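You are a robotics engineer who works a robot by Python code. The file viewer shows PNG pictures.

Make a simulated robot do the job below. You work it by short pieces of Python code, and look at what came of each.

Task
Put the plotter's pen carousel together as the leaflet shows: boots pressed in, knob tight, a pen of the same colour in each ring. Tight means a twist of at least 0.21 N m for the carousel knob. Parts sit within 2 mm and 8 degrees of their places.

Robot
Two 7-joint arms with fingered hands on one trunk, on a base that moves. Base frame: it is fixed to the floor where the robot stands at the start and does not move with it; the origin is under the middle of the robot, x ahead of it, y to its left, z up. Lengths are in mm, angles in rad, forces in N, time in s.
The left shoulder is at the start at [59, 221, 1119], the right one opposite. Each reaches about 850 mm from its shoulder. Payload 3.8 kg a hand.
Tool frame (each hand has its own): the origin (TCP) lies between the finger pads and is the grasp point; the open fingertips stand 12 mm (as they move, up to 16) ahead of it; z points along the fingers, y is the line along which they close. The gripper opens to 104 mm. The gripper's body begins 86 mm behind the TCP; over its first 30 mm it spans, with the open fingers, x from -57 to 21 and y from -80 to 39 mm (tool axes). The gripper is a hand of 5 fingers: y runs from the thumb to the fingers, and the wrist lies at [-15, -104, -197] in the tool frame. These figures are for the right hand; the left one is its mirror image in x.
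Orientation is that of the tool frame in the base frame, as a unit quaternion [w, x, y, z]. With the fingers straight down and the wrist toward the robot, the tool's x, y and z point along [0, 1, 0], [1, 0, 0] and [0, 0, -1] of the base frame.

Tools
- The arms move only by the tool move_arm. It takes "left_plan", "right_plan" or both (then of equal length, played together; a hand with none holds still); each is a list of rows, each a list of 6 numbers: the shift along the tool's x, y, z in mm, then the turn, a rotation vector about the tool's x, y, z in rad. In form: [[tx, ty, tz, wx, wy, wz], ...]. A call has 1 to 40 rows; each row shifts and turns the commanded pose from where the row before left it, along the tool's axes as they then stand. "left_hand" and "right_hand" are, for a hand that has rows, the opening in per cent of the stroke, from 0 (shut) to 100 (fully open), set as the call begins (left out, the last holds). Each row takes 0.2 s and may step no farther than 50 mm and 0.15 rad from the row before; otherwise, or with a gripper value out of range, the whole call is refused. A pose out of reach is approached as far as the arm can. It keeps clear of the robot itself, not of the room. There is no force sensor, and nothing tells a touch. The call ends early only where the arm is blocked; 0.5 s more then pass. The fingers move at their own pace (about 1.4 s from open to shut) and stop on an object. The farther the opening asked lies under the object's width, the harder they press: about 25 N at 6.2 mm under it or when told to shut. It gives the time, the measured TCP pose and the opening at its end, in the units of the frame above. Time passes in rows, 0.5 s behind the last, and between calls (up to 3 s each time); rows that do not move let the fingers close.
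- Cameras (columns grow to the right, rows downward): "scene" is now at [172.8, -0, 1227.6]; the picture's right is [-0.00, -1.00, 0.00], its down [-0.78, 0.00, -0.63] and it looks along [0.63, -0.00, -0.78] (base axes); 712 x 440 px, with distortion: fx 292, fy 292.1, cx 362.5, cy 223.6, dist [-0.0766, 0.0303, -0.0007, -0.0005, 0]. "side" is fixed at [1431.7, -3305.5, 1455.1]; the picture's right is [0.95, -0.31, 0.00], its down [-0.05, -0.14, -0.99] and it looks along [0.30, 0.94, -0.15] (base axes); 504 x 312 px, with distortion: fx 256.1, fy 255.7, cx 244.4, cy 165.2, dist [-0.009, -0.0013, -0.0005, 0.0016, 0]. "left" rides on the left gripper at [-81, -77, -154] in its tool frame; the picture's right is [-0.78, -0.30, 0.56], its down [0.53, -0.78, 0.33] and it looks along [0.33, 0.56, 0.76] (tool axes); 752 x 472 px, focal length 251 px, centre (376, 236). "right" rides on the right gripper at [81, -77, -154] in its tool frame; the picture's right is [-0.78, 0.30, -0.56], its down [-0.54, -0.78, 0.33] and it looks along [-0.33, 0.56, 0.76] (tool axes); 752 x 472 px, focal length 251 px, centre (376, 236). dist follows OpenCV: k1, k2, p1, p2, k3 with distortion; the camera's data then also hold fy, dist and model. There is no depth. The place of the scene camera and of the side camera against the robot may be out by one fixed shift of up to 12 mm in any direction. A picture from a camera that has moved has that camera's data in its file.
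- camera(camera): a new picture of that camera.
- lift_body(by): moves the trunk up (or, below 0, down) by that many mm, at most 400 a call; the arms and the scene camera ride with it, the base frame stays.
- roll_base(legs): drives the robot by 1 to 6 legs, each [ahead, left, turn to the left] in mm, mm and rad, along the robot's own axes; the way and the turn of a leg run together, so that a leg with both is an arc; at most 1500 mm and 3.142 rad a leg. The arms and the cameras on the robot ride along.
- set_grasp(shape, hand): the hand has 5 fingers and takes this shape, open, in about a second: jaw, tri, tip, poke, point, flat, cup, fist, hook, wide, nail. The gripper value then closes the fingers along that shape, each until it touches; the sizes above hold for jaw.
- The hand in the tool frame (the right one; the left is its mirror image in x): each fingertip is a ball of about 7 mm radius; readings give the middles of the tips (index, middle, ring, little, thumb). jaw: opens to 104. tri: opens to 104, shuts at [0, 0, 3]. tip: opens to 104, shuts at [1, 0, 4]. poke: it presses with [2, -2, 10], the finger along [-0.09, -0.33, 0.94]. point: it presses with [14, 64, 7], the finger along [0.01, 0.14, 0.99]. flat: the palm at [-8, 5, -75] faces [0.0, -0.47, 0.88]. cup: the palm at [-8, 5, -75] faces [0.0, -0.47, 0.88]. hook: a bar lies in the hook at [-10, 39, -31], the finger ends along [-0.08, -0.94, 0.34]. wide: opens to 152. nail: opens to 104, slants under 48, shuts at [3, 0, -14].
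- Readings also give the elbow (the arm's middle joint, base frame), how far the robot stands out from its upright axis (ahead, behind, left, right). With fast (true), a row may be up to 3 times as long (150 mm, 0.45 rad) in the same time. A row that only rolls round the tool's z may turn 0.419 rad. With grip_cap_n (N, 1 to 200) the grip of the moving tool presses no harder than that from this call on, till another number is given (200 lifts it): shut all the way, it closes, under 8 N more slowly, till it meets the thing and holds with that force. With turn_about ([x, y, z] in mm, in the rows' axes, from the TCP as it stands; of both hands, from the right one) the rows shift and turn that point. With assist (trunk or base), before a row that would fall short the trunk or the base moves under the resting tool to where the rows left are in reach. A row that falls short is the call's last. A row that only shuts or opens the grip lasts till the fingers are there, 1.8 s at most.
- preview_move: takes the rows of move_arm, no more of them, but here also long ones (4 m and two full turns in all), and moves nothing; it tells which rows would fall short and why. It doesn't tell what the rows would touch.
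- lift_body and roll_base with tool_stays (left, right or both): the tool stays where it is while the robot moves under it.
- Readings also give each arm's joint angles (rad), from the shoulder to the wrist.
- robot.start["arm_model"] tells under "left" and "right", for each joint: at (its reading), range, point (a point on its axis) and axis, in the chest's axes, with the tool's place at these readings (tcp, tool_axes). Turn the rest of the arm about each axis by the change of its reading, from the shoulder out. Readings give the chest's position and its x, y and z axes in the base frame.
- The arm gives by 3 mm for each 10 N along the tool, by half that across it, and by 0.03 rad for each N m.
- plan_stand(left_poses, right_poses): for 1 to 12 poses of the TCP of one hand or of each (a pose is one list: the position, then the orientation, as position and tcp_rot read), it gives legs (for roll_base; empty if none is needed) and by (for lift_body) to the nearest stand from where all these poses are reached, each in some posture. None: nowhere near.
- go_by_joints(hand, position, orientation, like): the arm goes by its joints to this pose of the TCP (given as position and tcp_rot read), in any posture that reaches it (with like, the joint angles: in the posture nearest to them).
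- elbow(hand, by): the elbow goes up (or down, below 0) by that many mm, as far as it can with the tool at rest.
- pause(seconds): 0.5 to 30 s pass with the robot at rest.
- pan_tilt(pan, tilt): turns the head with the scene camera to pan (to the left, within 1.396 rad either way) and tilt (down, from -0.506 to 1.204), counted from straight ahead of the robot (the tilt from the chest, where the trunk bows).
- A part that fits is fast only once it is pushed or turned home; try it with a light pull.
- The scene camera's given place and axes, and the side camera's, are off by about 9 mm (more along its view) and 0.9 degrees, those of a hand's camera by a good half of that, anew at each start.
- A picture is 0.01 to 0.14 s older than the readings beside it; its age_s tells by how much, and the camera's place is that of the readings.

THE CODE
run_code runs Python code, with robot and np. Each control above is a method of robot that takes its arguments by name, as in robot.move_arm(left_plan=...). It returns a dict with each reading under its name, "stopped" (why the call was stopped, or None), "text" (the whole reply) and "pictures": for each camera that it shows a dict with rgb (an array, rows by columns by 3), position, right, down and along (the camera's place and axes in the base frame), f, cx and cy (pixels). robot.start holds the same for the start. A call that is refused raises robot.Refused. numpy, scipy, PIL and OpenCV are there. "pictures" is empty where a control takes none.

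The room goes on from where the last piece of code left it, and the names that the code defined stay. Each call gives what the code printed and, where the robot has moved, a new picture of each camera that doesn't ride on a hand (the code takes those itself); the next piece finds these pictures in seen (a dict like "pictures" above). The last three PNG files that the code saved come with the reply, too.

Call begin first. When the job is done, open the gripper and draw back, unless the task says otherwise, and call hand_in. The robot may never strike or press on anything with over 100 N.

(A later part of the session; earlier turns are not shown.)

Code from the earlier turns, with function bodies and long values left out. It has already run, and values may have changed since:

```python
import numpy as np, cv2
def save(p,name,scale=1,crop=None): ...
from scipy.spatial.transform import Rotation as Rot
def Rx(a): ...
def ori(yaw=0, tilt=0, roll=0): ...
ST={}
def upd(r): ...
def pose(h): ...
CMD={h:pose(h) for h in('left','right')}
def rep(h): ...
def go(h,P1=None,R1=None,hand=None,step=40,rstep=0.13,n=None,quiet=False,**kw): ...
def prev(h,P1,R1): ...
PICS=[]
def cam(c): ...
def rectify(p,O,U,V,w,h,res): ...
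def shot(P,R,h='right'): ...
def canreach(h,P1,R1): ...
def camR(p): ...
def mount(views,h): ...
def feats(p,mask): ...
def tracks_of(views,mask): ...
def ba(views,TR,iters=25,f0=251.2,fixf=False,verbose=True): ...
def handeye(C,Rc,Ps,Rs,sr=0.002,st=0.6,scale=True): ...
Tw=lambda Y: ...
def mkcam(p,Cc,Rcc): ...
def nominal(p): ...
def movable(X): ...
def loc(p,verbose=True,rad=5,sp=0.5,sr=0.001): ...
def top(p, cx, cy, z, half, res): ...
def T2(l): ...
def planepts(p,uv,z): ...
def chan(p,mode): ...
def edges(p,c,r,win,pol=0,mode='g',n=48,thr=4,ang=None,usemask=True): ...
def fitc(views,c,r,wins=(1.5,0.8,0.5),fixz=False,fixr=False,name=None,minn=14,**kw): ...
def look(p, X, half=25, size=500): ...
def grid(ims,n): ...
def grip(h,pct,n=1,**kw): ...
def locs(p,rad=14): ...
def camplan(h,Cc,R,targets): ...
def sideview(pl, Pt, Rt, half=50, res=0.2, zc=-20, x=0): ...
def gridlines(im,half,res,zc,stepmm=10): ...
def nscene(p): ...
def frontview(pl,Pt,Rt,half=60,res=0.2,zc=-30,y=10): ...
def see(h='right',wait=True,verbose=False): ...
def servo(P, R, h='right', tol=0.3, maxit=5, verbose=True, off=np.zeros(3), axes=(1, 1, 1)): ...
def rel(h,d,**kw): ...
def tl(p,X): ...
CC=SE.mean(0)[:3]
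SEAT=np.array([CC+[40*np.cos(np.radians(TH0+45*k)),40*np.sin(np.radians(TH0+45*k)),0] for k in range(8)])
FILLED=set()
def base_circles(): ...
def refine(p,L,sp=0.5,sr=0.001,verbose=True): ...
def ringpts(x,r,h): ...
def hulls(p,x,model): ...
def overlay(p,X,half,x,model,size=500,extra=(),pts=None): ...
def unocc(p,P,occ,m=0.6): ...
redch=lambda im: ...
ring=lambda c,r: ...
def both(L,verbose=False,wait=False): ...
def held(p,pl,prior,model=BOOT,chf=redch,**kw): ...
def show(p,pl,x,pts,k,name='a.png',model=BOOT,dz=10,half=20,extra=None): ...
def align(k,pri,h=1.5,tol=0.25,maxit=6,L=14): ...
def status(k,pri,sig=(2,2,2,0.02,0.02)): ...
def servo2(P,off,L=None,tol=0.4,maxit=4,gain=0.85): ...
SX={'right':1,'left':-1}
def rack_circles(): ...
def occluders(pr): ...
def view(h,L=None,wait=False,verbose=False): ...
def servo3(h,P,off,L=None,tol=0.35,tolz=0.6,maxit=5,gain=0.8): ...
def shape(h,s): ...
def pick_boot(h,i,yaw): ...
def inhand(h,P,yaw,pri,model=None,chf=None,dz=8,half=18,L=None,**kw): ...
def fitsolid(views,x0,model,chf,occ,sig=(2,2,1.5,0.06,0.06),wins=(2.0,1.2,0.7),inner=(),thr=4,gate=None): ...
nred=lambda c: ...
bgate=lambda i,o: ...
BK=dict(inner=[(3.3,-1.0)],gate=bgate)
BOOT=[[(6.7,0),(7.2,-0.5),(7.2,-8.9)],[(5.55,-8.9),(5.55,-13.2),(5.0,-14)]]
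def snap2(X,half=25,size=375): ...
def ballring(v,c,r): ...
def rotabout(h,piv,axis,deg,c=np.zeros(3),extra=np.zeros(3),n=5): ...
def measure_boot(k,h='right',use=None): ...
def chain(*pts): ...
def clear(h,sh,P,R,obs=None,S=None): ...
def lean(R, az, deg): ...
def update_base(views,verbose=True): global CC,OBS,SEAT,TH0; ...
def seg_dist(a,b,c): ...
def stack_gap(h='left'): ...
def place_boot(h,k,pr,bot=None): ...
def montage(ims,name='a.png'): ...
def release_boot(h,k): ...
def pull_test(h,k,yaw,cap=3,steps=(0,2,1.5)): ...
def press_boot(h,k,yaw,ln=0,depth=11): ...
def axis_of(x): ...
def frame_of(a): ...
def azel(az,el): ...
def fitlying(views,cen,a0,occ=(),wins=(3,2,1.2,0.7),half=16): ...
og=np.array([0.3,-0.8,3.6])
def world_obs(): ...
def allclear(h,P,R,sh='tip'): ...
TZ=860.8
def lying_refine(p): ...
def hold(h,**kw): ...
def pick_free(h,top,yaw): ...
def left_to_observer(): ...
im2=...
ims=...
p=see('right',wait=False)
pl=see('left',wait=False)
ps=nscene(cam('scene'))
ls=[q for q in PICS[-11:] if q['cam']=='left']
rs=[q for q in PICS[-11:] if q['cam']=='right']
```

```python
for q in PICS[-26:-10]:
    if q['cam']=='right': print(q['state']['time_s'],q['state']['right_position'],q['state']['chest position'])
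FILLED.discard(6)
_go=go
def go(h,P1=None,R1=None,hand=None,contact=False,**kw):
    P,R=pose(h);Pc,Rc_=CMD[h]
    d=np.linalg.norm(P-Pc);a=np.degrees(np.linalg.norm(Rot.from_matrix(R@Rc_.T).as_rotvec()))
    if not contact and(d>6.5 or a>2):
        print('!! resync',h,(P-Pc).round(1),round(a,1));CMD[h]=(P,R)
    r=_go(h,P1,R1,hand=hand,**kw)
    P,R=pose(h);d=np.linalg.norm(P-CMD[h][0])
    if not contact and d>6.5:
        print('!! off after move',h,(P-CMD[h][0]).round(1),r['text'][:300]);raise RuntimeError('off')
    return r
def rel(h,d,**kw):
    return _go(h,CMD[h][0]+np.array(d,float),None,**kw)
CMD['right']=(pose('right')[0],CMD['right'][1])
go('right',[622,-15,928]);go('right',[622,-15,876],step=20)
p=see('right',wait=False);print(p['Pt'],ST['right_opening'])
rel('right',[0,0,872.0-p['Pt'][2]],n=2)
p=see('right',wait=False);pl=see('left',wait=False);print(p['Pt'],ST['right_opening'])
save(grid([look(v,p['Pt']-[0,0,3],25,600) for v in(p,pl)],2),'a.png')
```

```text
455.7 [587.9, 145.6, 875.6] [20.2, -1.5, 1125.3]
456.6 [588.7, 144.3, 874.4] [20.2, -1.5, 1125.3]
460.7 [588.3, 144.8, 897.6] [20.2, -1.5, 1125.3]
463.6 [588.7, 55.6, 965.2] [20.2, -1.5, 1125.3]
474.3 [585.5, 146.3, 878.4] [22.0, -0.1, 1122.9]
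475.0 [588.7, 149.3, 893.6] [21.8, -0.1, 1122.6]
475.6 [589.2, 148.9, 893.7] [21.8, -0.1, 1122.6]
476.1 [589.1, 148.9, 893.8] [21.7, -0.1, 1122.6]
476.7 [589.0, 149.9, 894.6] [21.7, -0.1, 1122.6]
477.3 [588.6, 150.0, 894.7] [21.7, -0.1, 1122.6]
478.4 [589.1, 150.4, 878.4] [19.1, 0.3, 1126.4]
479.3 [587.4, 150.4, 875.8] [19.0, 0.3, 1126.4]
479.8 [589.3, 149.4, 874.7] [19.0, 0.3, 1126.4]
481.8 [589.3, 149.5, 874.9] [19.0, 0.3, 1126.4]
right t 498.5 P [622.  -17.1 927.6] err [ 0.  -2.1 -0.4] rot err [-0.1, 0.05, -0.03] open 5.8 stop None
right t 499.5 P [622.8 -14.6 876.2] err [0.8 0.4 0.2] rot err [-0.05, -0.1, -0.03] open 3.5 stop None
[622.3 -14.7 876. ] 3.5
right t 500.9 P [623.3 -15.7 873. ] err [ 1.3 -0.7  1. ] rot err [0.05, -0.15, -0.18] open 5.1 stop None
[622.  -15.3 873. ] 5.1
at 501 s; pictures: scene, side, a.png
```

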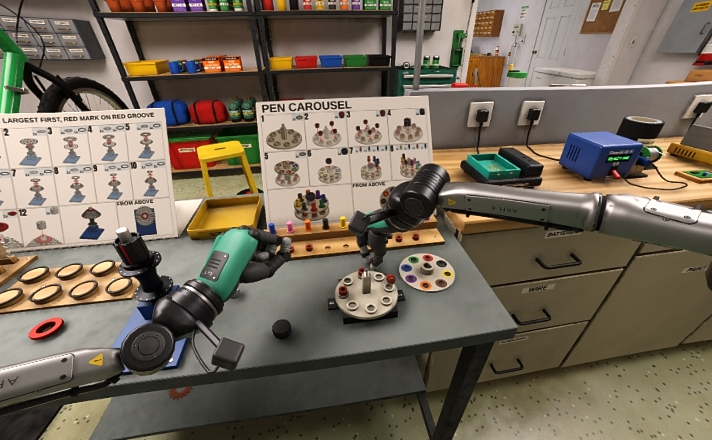

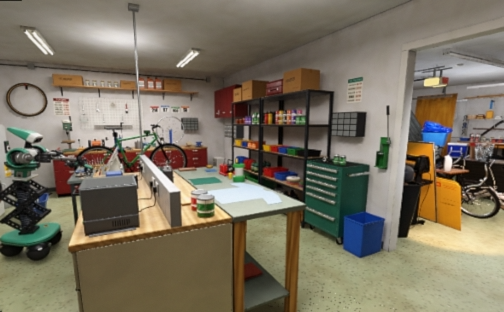

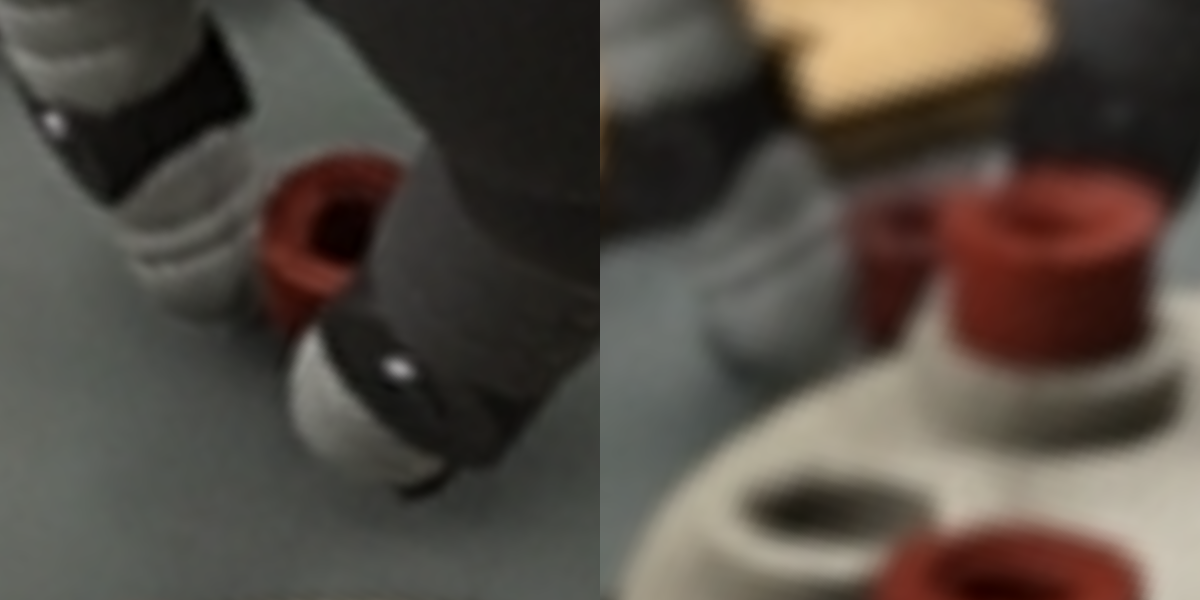

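```python
def rel(h,d,**kw):
    r=_go(h,CMD[h][0]+np.array(d,float),None,**kw)
    e=pose(h)[0]-CMD[h][0]
    if (np.linalg.norm(d)>12 and np.linalg.norm(e)>6.5) or np.linalg.norm(e)>14:
        print('!! off after rel',h,e.round(1),r['text'][:300]);raise RuntimeError('off')
    return r
rel('right',[0,0,-0.8],n=2,quiet=True)
grip('right',32);upd(robot.pause(seconds=0.5))
rel('right',[0,0,25],n=5);pa=see('right');rel('right',[0,0,65])
go('right',[600,-70,965],ori(10,0));pb=see('right');pl=see('left');ps=locs(cam('scene'))
save(grid([top(pb,590,-30,880,55,0.15),look(pl,[580,-30,885],45,734)],2),'a.png')
```

```text
right t 505.5 P [622.4 -15.6 896.8] err [ 0.4 -0.6  0.6] rot err [-0.05, -0.1, -0.03] open 33.0 stop None
right t 507.5 P [621.8 -17.1 961.4] err [-0.2 -2.1  0.2] rot err [-0.05, -0.1, -0.03] open 32.9 stop None
right t 508.8 P [599.1 -71.1 964.4] err [-0.9 -1.1 -0.6] rot err [0.32, 0.03, -0.18] open 32.9 stop None
scene n 491 0.25 [-10.4  -0.2  -3. ]
at 510 s; pictures: scene, side, a.png
```

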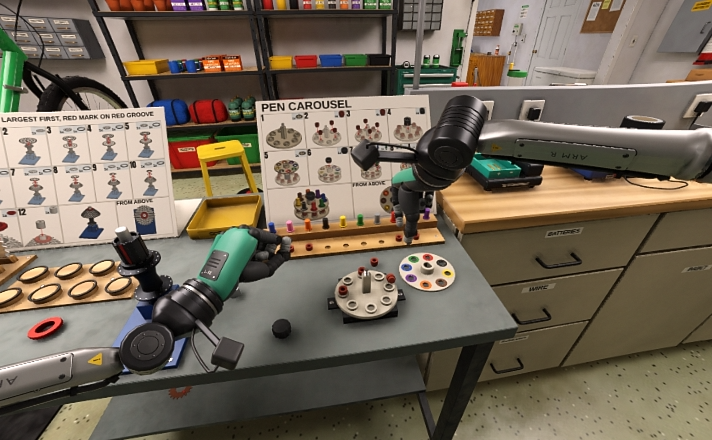

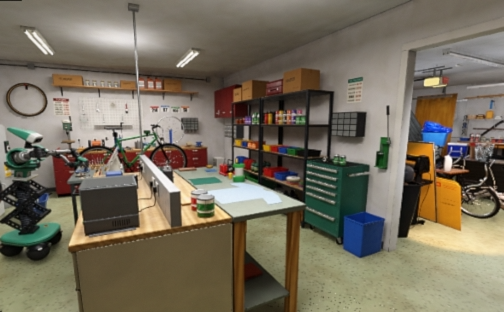

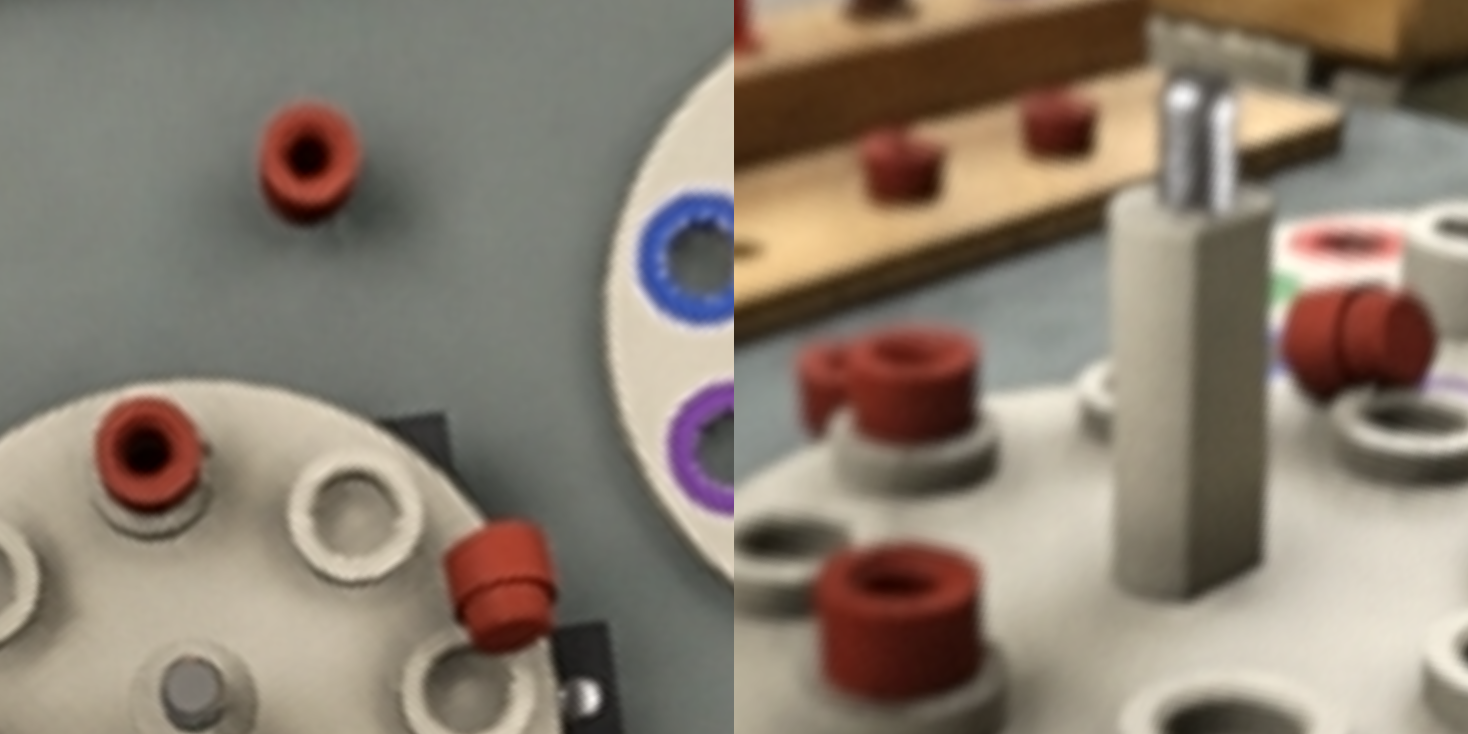

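```python
update_base([pb,pl,pa]);Lc=base_circles()
VW=[refine(v,Lc,verbose=False) for v in(pb,pl,pa)]
hc,ha,ims=fitlying(VW+[ps],[554,-48,891],azel(12,-17))
x,pts,med=fitsolid([pa,pb,ps],np.r_[622,-20,875,0,0],BOOT,redch,[],sig=(3,3,.3,.01,.01),wins=(3,2,1,.7),**BK);XA=x[:3].copy();print('A',XA,med)
save(grid(ims,4),'a.png')
def park_left():
    if CMD['left'][0][2]<1060: rel('left',[-10,0,150],quiet=True)
    go('left',[450,300,1190],ori(0,30),quiet=True);print('left parked',stack_gap(),ST['left_elbow'])
park_left()
azb=np.degrees(np.arctan2(ha[1],ha[0]))
Rg=ori(azb-90,-3);G=hc-0.3*ha+[0,0,0.8]
OBS=[(CC[0],CC[1],8.0,924),(CC[0],CC[1],4,934.5)]+[(*SEAT[k,:2],7.2,896.6) for k in FILLED]
print(clear('right','tip',G-Rg@og,Rg),canreach('right',G-Rg@og,Rg))
for y in(-20,-14,14,18):
    B=G+Rg@[0,y,0];print(B,[round(np.hypot(np.linalg.norm(B[:2]-SEAT[k,:2])-9.6,B[2]-887.5),1) for k in(6,7)])
```

```text
base [533.22, -4.53, 9.88] med 0.11
head centre [555.88, -48.12, 890.66] az 6.8 el -20.3 med 0.24
A [624.7 -21.6 875. ] 0.2246204321660561
left parked 354 [69.0, 515.2, 1131.5]
4.9 True
[553.2 -28.3 892.6] [np.float64(12.0), np.float64(6.0)]
[553.9 -34.3 892.3] [np.float64(8.7), np.float64(6.3)]
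[557.3 -62.  890.8] [np.float64(15.7), np.float64(26.2)]
[557.7 -66.  890.6] [np.float64(18.9), np.float64(29.9)]
at 513 s; pictures: scene, side, a.png
```

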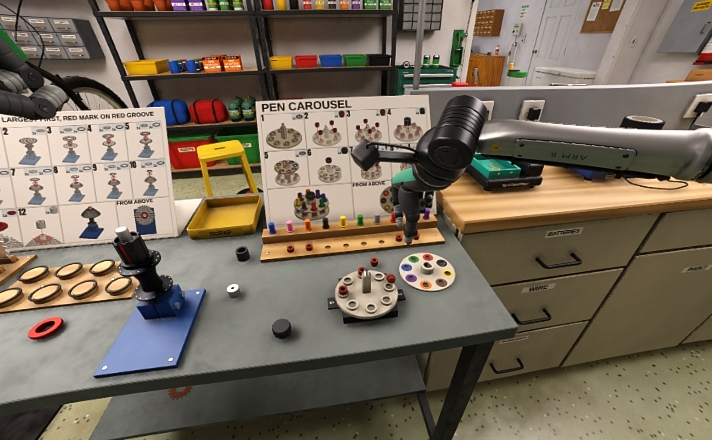

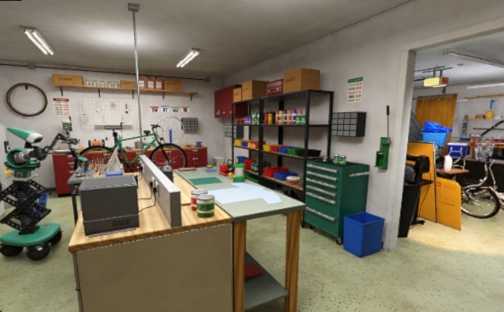

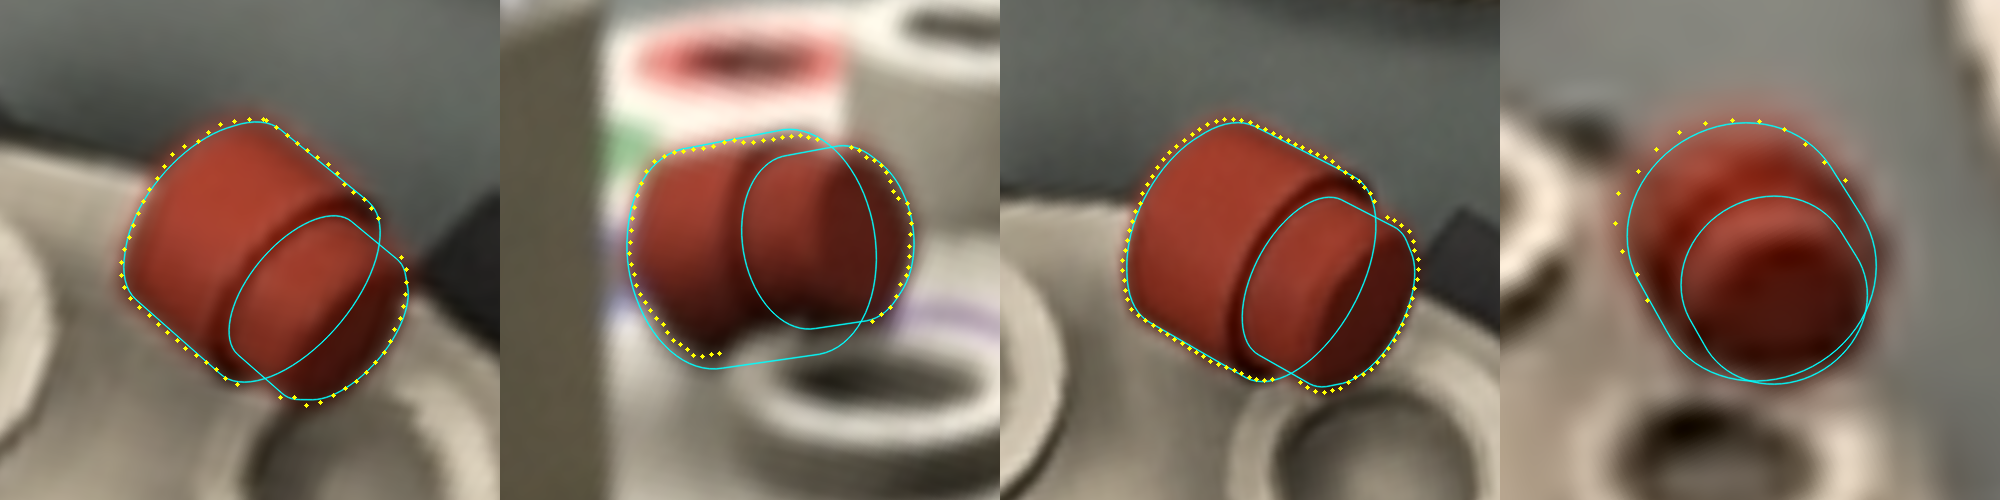

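```python
Rg=lean(ori(azb-90,-12),azb,6);G=hc-0.8*ha+[0,0,1.0]
print(clear('right','tip',G-Rg@og,Rg))
for y in(-20,-14,14,18):
    B=G+Rg@[0,y,0];print(B,[round(np.hypot(np.linalg.norm(B[:2]-SEAT[k,:2])-9.6,B[2]-887.5),1) for k in(6,7)])
assert canreach('right',G-Rg@og,Rg)
go('right',G-Rg@og+[0,0,80],Rg,hand=25,grip_cap_n=200);print(ST['right_joint angles'],ST['right_elbow'])
go('right',G-Rg@og+[0,0,19],step=15)
p,e=servo3('right',G+[0,0,16],og,Lc,tol=0.5,tolz=1);print(ST['right_fingertips'])
c,a,ims=fitlying([p],hc,ha,occluders(p),wins=(2,1,.7))
rel('right',e+[0,0,-13.5],n=5,quiet=True)
p,e=servo3('right',G,og,Lc,tol=0.5,tolz=0.6,maxit=2)
save(grid(ims+[look(p,hc,25),look(nscene(cam('scene')),hc,35)],3),'a.png')
```

```text
12.0
[553.3 -28.7 896.1] [np.float64(13.6), np.float64(9.1)]
[553.8 -34.6 894.8] [np.float64(10.2), np.float64(8.6)]
[556.4 -61.8 889. ] [np.float64(14.7), np.float64(26.0)]
[556.8 -65.7 888.2] [np.float64(17.9), np.float64(29.7)]
right t 515.8 P [554.9 -49.3 974.2] err [-0.5  0.4 -1.1] rot err [-0.13, -0.12, -0.16] open 23.0 stop None
[2.032, 0.166, -1.796, 1.164, -1.473, 1.915, -0.785] [343.2, -245.4, 1194.5]
right t 517.1 P [555.  -49.6 912.8] err [-0.4  0.1 -1.5] rot err [-0.12, -0.15, 0.07] open 23.0 stop None
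  servo it 2 e [-0.26, -0.22, -0.5]
[[0.1, 19.3, 3.9], [-9.2, -3.1, -46.9], [-25.1, -7.4, -55.1], [-35.6, -7.4, -62.2], [-0.5, -21.1, 3.0]]
head centre [556.31, -47.59, 892.31] az 6.5 el -22.9 med 0.12
  servo it 1 e [-0.1, 0.06, 0.04]
at 520 s; pictures: scene, side, a.png
```

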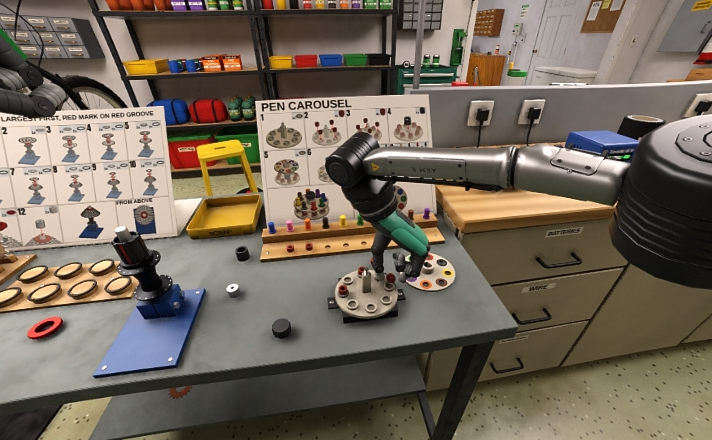

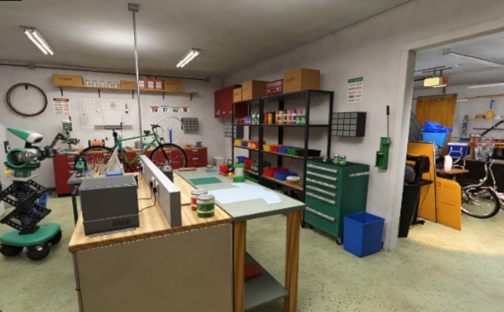

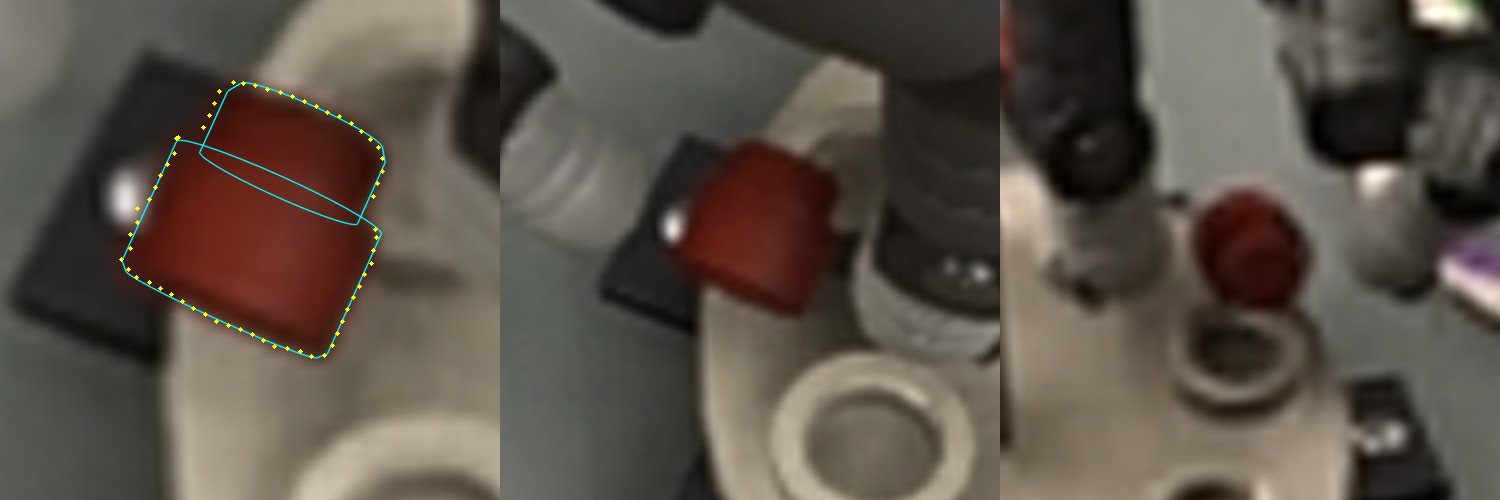

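```python
grip('right',0,grip_cap_n=5);upd(robot.pause(seconds=0.5));print(ST['right_opening'],ST['right_fingertips'])
p=view('right',Lc);c_t,a_t=tl(p,hc),p['Rt'].T@ha
rel('right',[1,-1,15],n=4);rel('right',[0,0,65],quiet=True)
p=see('right');c,a,ims=fitlying([p],p['Pt']+p['Rt']@c_t,p['Rt']@a_t,occluders(p),wins=(2,1.2,0.7));print(c_t,tl(p,c),a_t.round(2).tolist(),(p['Rt'].T@a).round(2).tolist())
_wo=world_obs
def world_obs(): return _wo()+EXTRA
EXTRA=[(*XA[:2],7.2,875)]
yw=10;cpos=np.array([603,80,TZ+7.2+0.9]);R1=lean(ori(yw,0),yw+90,-21);print(allclear('right',cpos-R1@c_t,R1))
go('right',[590,20,985],ori(0,0))
p=see('right');c,a,im2=fitlying([p],p['Pt']+p['Rt']@c_t,p['Rt']@a_t,occluders(p),wins=(2,1.2,0.7));print(c_t,tl(p,c),(p['Rt'].T@a).round(2).tolist())
save(grid(ims+im2,2),'a.png')
```

```text
6.5 [[1.1, 10.6, 4.8], [-8.3, -3.0, -55.3], [-25.3, -6.2, -63.0], [-36.3, -6.2, -67.7], [0.1, -13.6, 2.7]]
right t 523.3 P [557.8 -51.3 909.3] err [ 0.9 -0.1 -0.9] rot err [-0.12, -0.15, 0.07] open 6.5 stop None
head centre [555.99, -50.0, 968.2] az 10.6 el -18.5 med 0.07
[ 1.  -0.6  4.7] [ 0.6 -0.   4.8] [0.97, 0.05, 0.24] [0.97, -0.02, 0.23]
(np.float64(16.3), np.float64(14.3))
right t 527.4 P [588.3  18.9 985.3] err [-1.7 -1.1  0.3] rot err [-0.08, -0.08, -0.16] open 6.5 stop None
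head centre [588.63, 19.73, 980.76] az 91.2 el -12.4 med 0.07
[ 1.  -0.6  4.7] [0.6 0.  4.6] [0.98, -0.03, 0.21]
at 528 s; pictures: scene, side, a.png
```

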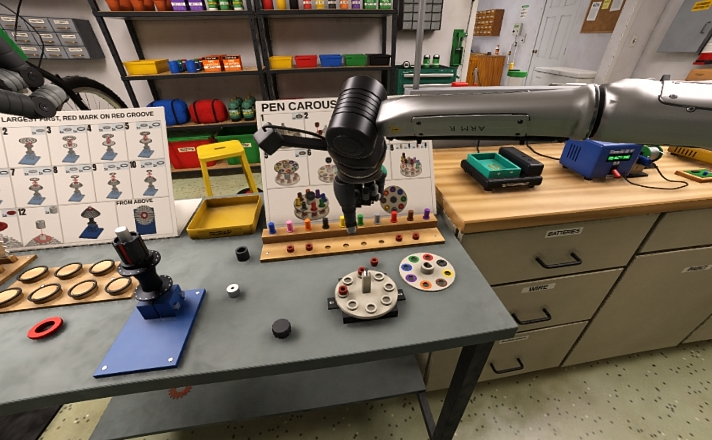

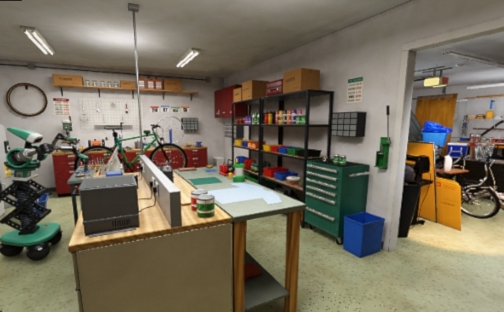

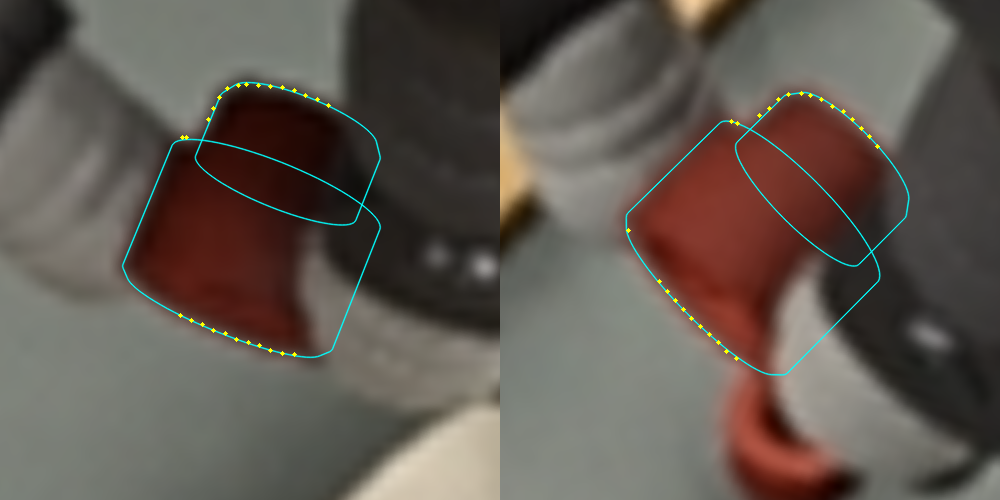

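```python
ct=np.array([0.7,-0.1,4.7]);cpos=np.array([603,75,TZ+7.2+0.9]);R1=lean(ori(yw,0),yw+90,-12);R2=lean(ori(yw,0),yw+90,45)
print(allclear('right',cpos-R1@ct,R1),allclear('right',cpos-R2@og,R2))
go('right',cpos-R1@ct+[0,0,95],R1,quiet=True);go('right',cpos-R1@ct+[0,0,10],step=20)
p,e=servo3('right',cpos+[0,0,8],ct,tol=1.5,tolz=0.8)
rel('right',e+[0,0,-6],n=3,quiet=True)
p,e=servo3('right',cpos,ct,tol=2,tolz=0.5,maxit=2)
grip('right',21);upd(robot.pause(seconds=1.0));grip('right',28)
rel('right',[0,0,25],n=4,quiet=True);pa=see('right')
cpos[2]=TZ+7.2
go('right',cpos-ori(yw,0)@og+[0,0,40],ori(yw,0));pb=see('right')
go('right',cpos-R2@og+[0,0,25],R2);pc_=see('right');print(ST['right_joint angles'],ST['right_elbow'])
hc,ha,ims=fitlying([pa,pb,pc_],cpos,azel(yw+90,0));save(grid(ims,3),'a.png')
```

```text
(np.float64(16.6), np.float64(15.0)) (np.float64(13.1), np.float64(9.7))
right t 530.3 P [603.6  73.8 884.2] err [0.2 0.4 0.8] rot err [0.25, -0.34, -0.33] open 6.5 stop None
  servo it 1 e [0.62, 0.77, -0.43]
  servo it 1 e [0.13, -0.45, 0.03]
right t 538.8 P [603.   74.1 913. ] err [-0.8 -0.7  1.4] rot err [0.0, 0.0, -0.34] open 28.9 stop None
right t 541.2 P [601.8  77.1 896.2] err [-1.6 -0.3  0.4] rot err [0.31, -0.34, -0.28] open 28.9 stop None
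[1.784, -0.339, -1.913, 0.873, -2.258, 1.578, -2.286] [324.6, -102.5, 1120.9]
head centre [601.97, 76.78, 867.65] az 101.0 el -1.5 med 0.12
at 542 s; pictures: scene, side, a.png
```

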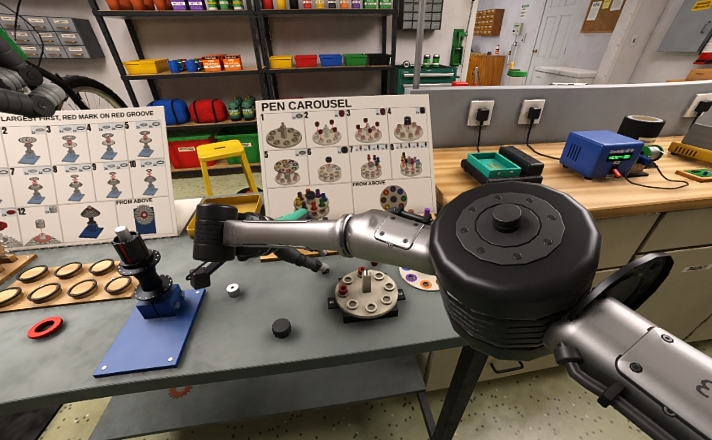

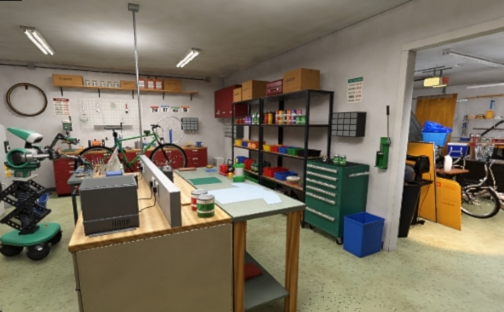

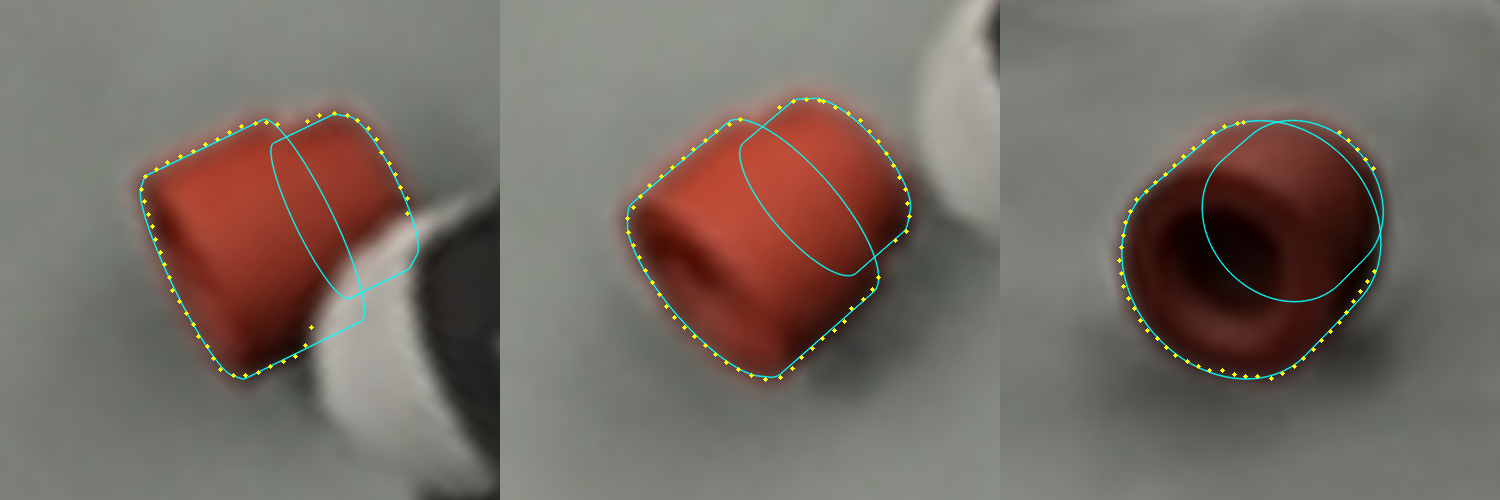

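```python
hc[2]=TZ+7.1;G=hc+0.8*ha+[0,0,1.3]
p,e=servo3('right',G+[0,0,12],og,tol=0.7,tolz=0.8)
rel('right',e+[0,0,-9.5],n=3,quiet=True)
p,e=servo3('right',G,og,tol=0.5,tolz=0.5,maxit=3)
grip('right',0,grip_cap_n=5);upd(robot.pause(seconds=0.5));print(ST['right_opening'],ST['right_fingertips'])
p=see('right');c_t,a_t=tl(p,hc),p['Rt'].T@ha
rel('right',[0,0,15],n=4)
p=see('right')
c,a,ims=fitlying([p],p['Pt']+p['Rt']@c_t,p['Rt']@a_t,occluders(p),wins=(2,1.2,0.7));print(c_t,tl(p,c),a_t.round(2).tolist(),(p['Rt'].T@a).round(2).tolist())
assert np.linalg.norm(tl(p,c)-c_t)<2.5
c_t=(c_t+tl(p,c))/2;a_t=(a_t+p['Rt'].T@a)/2;a_t/=np.linalg.norm(a_t)
rel('right',[0,0,70])
go('right',[590,60,985],ori(0,0))
R3=lean(ori(-10,0),80,-42.5);print((R3@a_t).round(2).tolist())
cpos=np.array([588,150,TZ+9.5+0.7]);print(allclear('right',cpos-R3@c_t,R3))
go('right',cpos-R3@c_t+[0,0,100],R3);print(ST['right_elbow'],ST['right_joint angles'])
go('right',cpos-R3@c_t+[0,0,14],step=20);print(ST['right_elbow'],ST['right_joint angles'])
p,e=servo3('right',cpos+[0,0,10],c_t,tol=1.5,tolz=0.7)
save(grid(ims+[look(p,cpos+[0,0,10],20)],2),'a.png')
```

```text
servo it 3 e [0.52, -0.05, 0.04]
  servo it 2 e [-0.03, 0.36, -0.19]
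10.1 [[1.4, 11.6, 3.8], [-9.3, -3.3, -52.1], [-25.1, -7.5, -60.4], [-36.1, -7.2, -66.2], [0.0, -12.2, 3.1]]
right t 549.7 P [602.2  80.4 886.5] err [-0.8 -0.6  1.3] rot err [0.31, -0.34, -0.28] open 9.4 stop None
head centre [604.46, 77.38, 882.64] az 132.2 el -5.7 med 0.17
[ 0.4 -0.6  5.1] [0.3 1.5 5.1] [0.73, -0.02, -0.69] [0.66, -0.54, -0.52]
right t 551.1 P [600.8  80.5 955.5] err [-2.2 -0.5  0.3] rot err [0.41, -0.28, -0.39] open 9.4 stop None
right t 553.0 P [589.4  59.1 986.4] err [-0.6 -0.9  1.4] rot err [0.24, -0.41, -0.32] open 9.4 stop None
[-0.27, 0.16, 0.95]
(np.float64(20.1), np.float64(10.0))
right t 554.6 P [586.  145.6 975.8] err [-0.9 -0.8  1.2] rot err [0.21, -0.01, -0.09] open 9.4 stop None
[340.5, -278.9, 1045.7] [1.47, 0.295, -1.283, 1.646, -2.477, 1.087, -1.326]
right t 556.0 P [587.3 146.3 888.9] err [ 0.4 -0.1  0.3] rot err [0.21, -0.01, -0.09] open 9.4 stop None
[323.5, -277.5, 1006.6] [1.316, 0.293, -1.349, 1.588, -2.644, 0.955, -1.285]
  servo it 1 e [1.15, -0.45, -0.39]
at 557 s; pictures: scene, side, a.png
```

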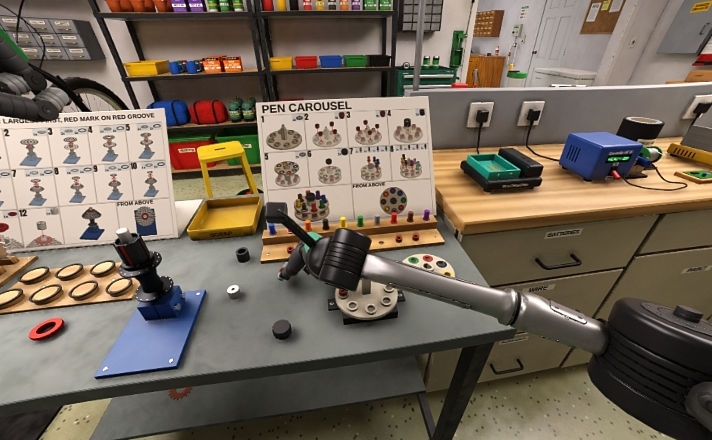

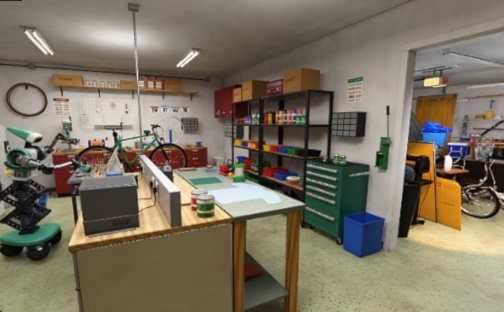

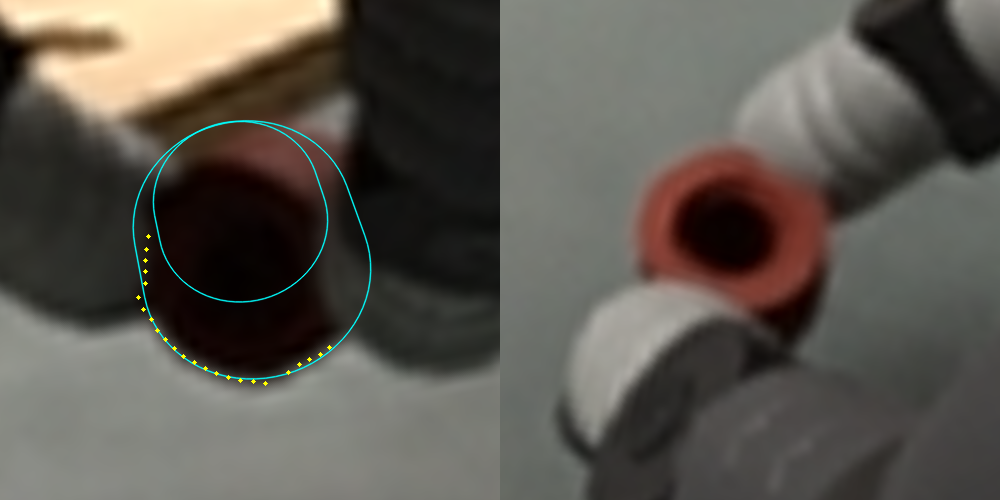

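```python
rel('right',[0,0,-8+e[2]],n=4,quiet=True)
p,e=servo3('right',cpos,c_t,tol=3,tolz=0.5,maxit=2)
grip('right',28);upd(robot.pause(seconds=0.5))
rel('right',[0,0,25],n=5);pa=see('right');r=rel('right',[0,0,75],step=20);print(ST['right_joint angles'])
go('right',[590,60,985],ori(0,0));pb=see('right');print(ST['right_joint angles'],ST['right_elbow'])
x,pts,med=fitsolid([pa,pb],np.r_[cpos[:2],875,0,0],BOOT,redch,[],sig=(3,3,.3,.02,.02),wins=(3,2,1,.7),**BK);print(x[:3],np.degrees(x[3:]),med)
XB=x[:3].copy()
save(grid([overlay(v,cpos,20,x,BOOT,500,(),e_) for v,e_ in zip((pa,pb),pts)],2),'a.png')
```

```text
servo it 1 e [0.39, 0.24, -0.42]
right t 562.0 P [587.2 144.6 898.9] err [-0.4 -1.4  0.3] rot err [0.11, 0.05, 0.01] open 26.8 stop None
right t 563.7 P [586.1 147.  975.2] err [-1.5  1.   1.6] rot err [0.14, 0.07, -0.07] open 26.8 stop None
[1.452, 0.29, -1.274, 1.635, -2.487, 1.086, -1.339]
right t 565.3 P [589.   59.9 986.1] err [-1.  -0.1  1.1] rot err [0.16, -0.16, -0.08] open 26.8 stop None
[1.759, 0.206, -1.412, 1.443, -2.185, 1.503, -1.927] [351.3, -252.6, 1130.1]
[587.4 149.6 875. ] [-0.3 -0.1] 0.14633649323868111
at 566 s; pictures: scene, side, a.png
```

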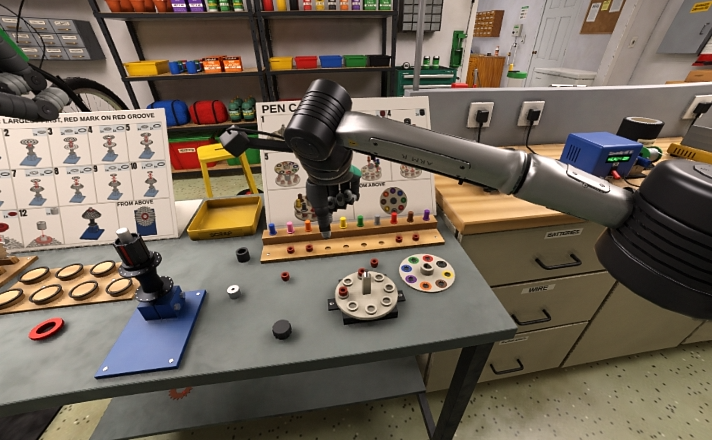

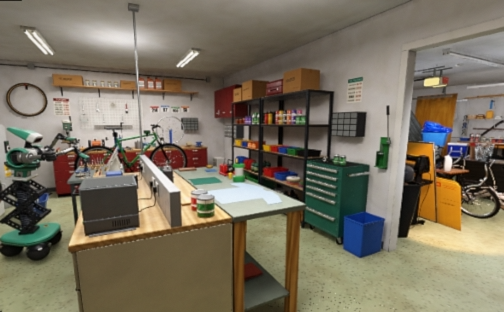

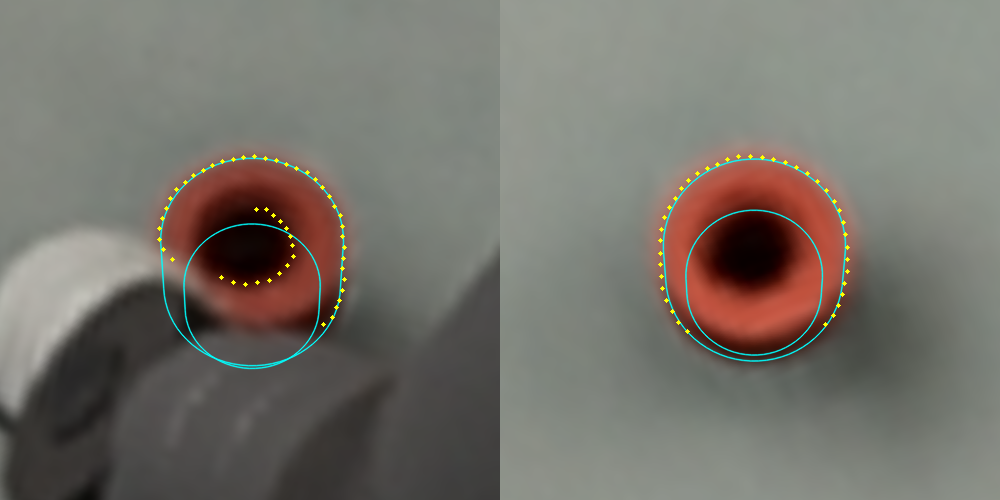

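```python
def pick_free(h,top,yaw):
    R=ori(yaw,0);off=np.array([0.2*SX[h],-0.6 if h=='right' else 0,0]);b=np.array(top,float)
    if CMD[h][0][2]<950: rel(h,[0,0,965-CMD[h][0][2]],quiet=True)
    hold(h,grip_cap_n=200);shape(h,'tip');assert canreach(h,b,R)
    go(h,b+[0,0,95],R,hand=27,quiet=True)
    go(h,b+[0,0,22],R,step=22,quiet=True)
    Lr=[dict(c=b-[0,0,0.8],r=3.3,pol=1,mode='r',n=48)]
    p,e=servo3(h,b+[0,0,20],off,Lr,tol=0.6,tolz=1.5)
    c=fitc([p],b-[0,0,0.8],3.3,pol=1,mode='r',fixz=True);assert np.abs(c[:2]-b[:2]).max()<0.8,c
    rel(h,[0,0,-16]+e,n=4,quiet=True)
    p,e=servo3(h,b+[0,0,1.6],off,Lr,tol=0.4,tolz=0.6)
    grip(h,0,grip_cap_n=5);upd(robot.pause(seconds=0.5))
    ft=ST[h+'_fingertips'];print('  closed',ST[h+'_opening'],ft[0],ft[4]);p1=view(h)
    rel(h,[0,0,20],n=5,quiet=True);rel(h,[0,0,70],quiet=True);p2=view(h)
    return [look(p,b,20),look(p1,b,20),look(p2,p2['Pt']-[0,0,4],20)]
ims=pick_free('right',XB,15)
go('right',[545,-60,965],ori(20,0))
left_to_observer()
update_base([view('right'),view('left')])
pr,im2=inhand('right',SEAT[6]+[0,-1,27],20,(np.array([0,-1.5,1.6]),np.array([0,0,-1.])),**BK);rep('right')
save(grid(ims+im2,3),'a.png')
```

```text
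servo it 1 e [0.52, -0.22, -0.88]
  servo it 1 e [-0.07, 0.08, 0.38]
  closed 3.5 [0.7, 10.0, 5.3] [-0.7, -14.9, 3.7]
right t 576.6 P [544.9 -60.2 965.7] err [-0.1 -0.2  0.7] rot err [0.19, -0.13, -0.05] open 3.5 stop None
observer 168 154 [165.5, 488.2, 1058.8]
  base [533.58, -4.6, 9.86] med 0.13
  inhand top [-1.98, -1.3, 1.18] axis deg [-1.8, 3.6]
right t 584.4 P [539.6 -45.1 917.7] err [-0.8 -0.1  3.2] rot err [-0.07, -0.09, -0.3] open 4.3 stop None
at 584 s; pictures: scene, side, a.png
```

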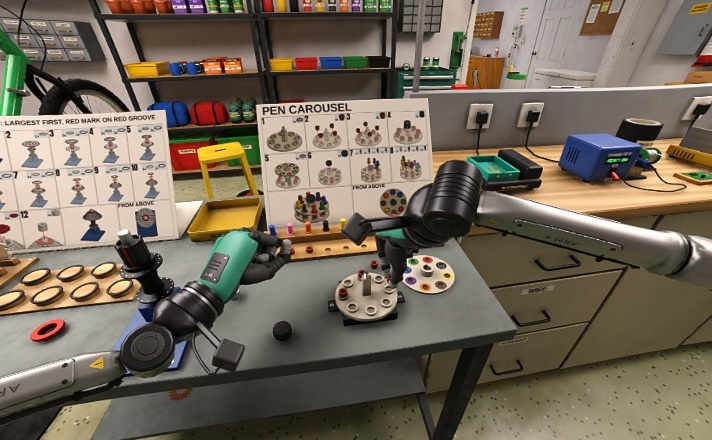

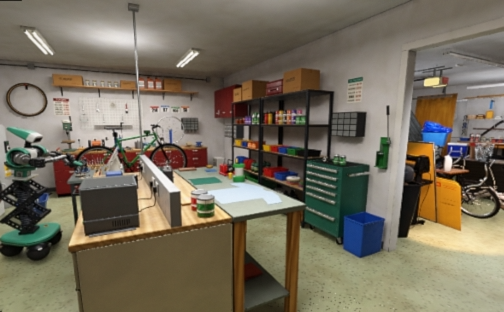

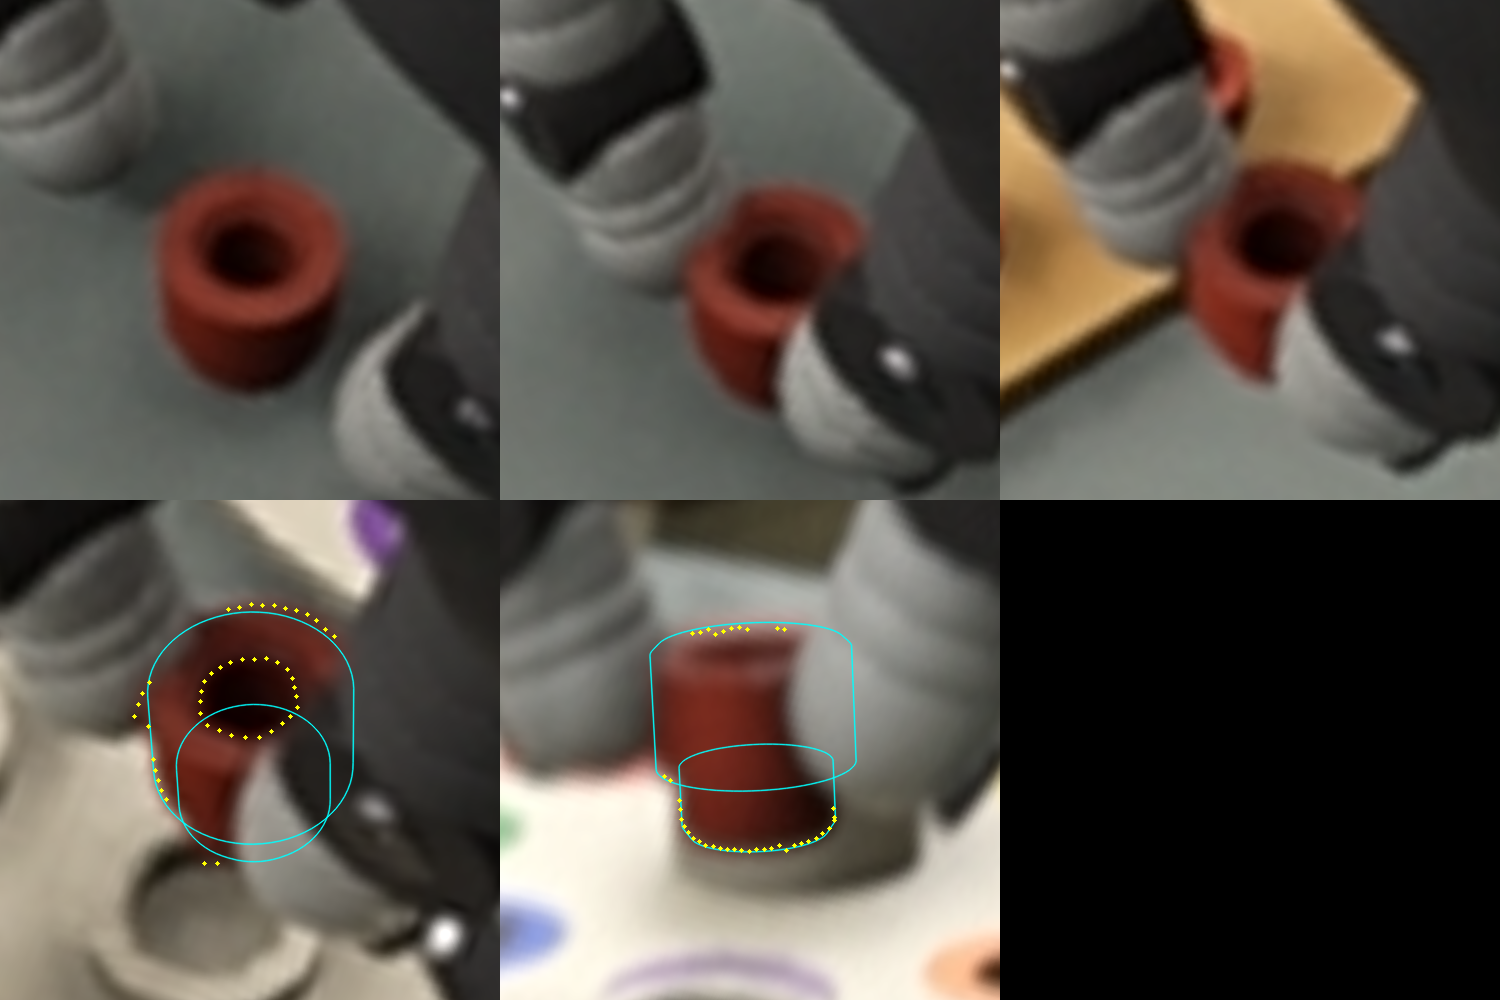

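```python
Lc=base_circles();p=view('right',Lc);pl=view('left',Lc);ps=locs(cam('scene'))
ims=[]
for ax in(0,-0.15,-0.3):
    a0=np.array([ax,0.03,-1]);a0/=np.linalg.norm(a0)
    x,pts,pr=held(p,pl,(np.array([-2,-1.3,1.3]),a0),model=BOOT,sig=(2,2,1.5,.2,.2),**BK)
    print(pr[0],np.degrees(pr[1][:2]),'bot',pr[0]-14*pr[1])
    ims.append([overlay(v,x[:3]-[0,0,7],15,x,BOOT,500,(),e) for v,e in zip([p,pl],pts)])
montage(ims)
```

```text
scene n 554 0.24 [-10.1  -0.1  -3.1]
[-2.1 -1.2  1.2] [-3.1  4.4] bot [-1.3 -2.3 15.2]
[-2.1 -1.2  1.2] [-3.3  4.5] bot [-1.3 -2.3 15.2]
[-2.1 -1.2  1.2] [-3.7  4.5] bot [-1.2 -2.3 15.2]
at 584 s; pictures: a.png
```

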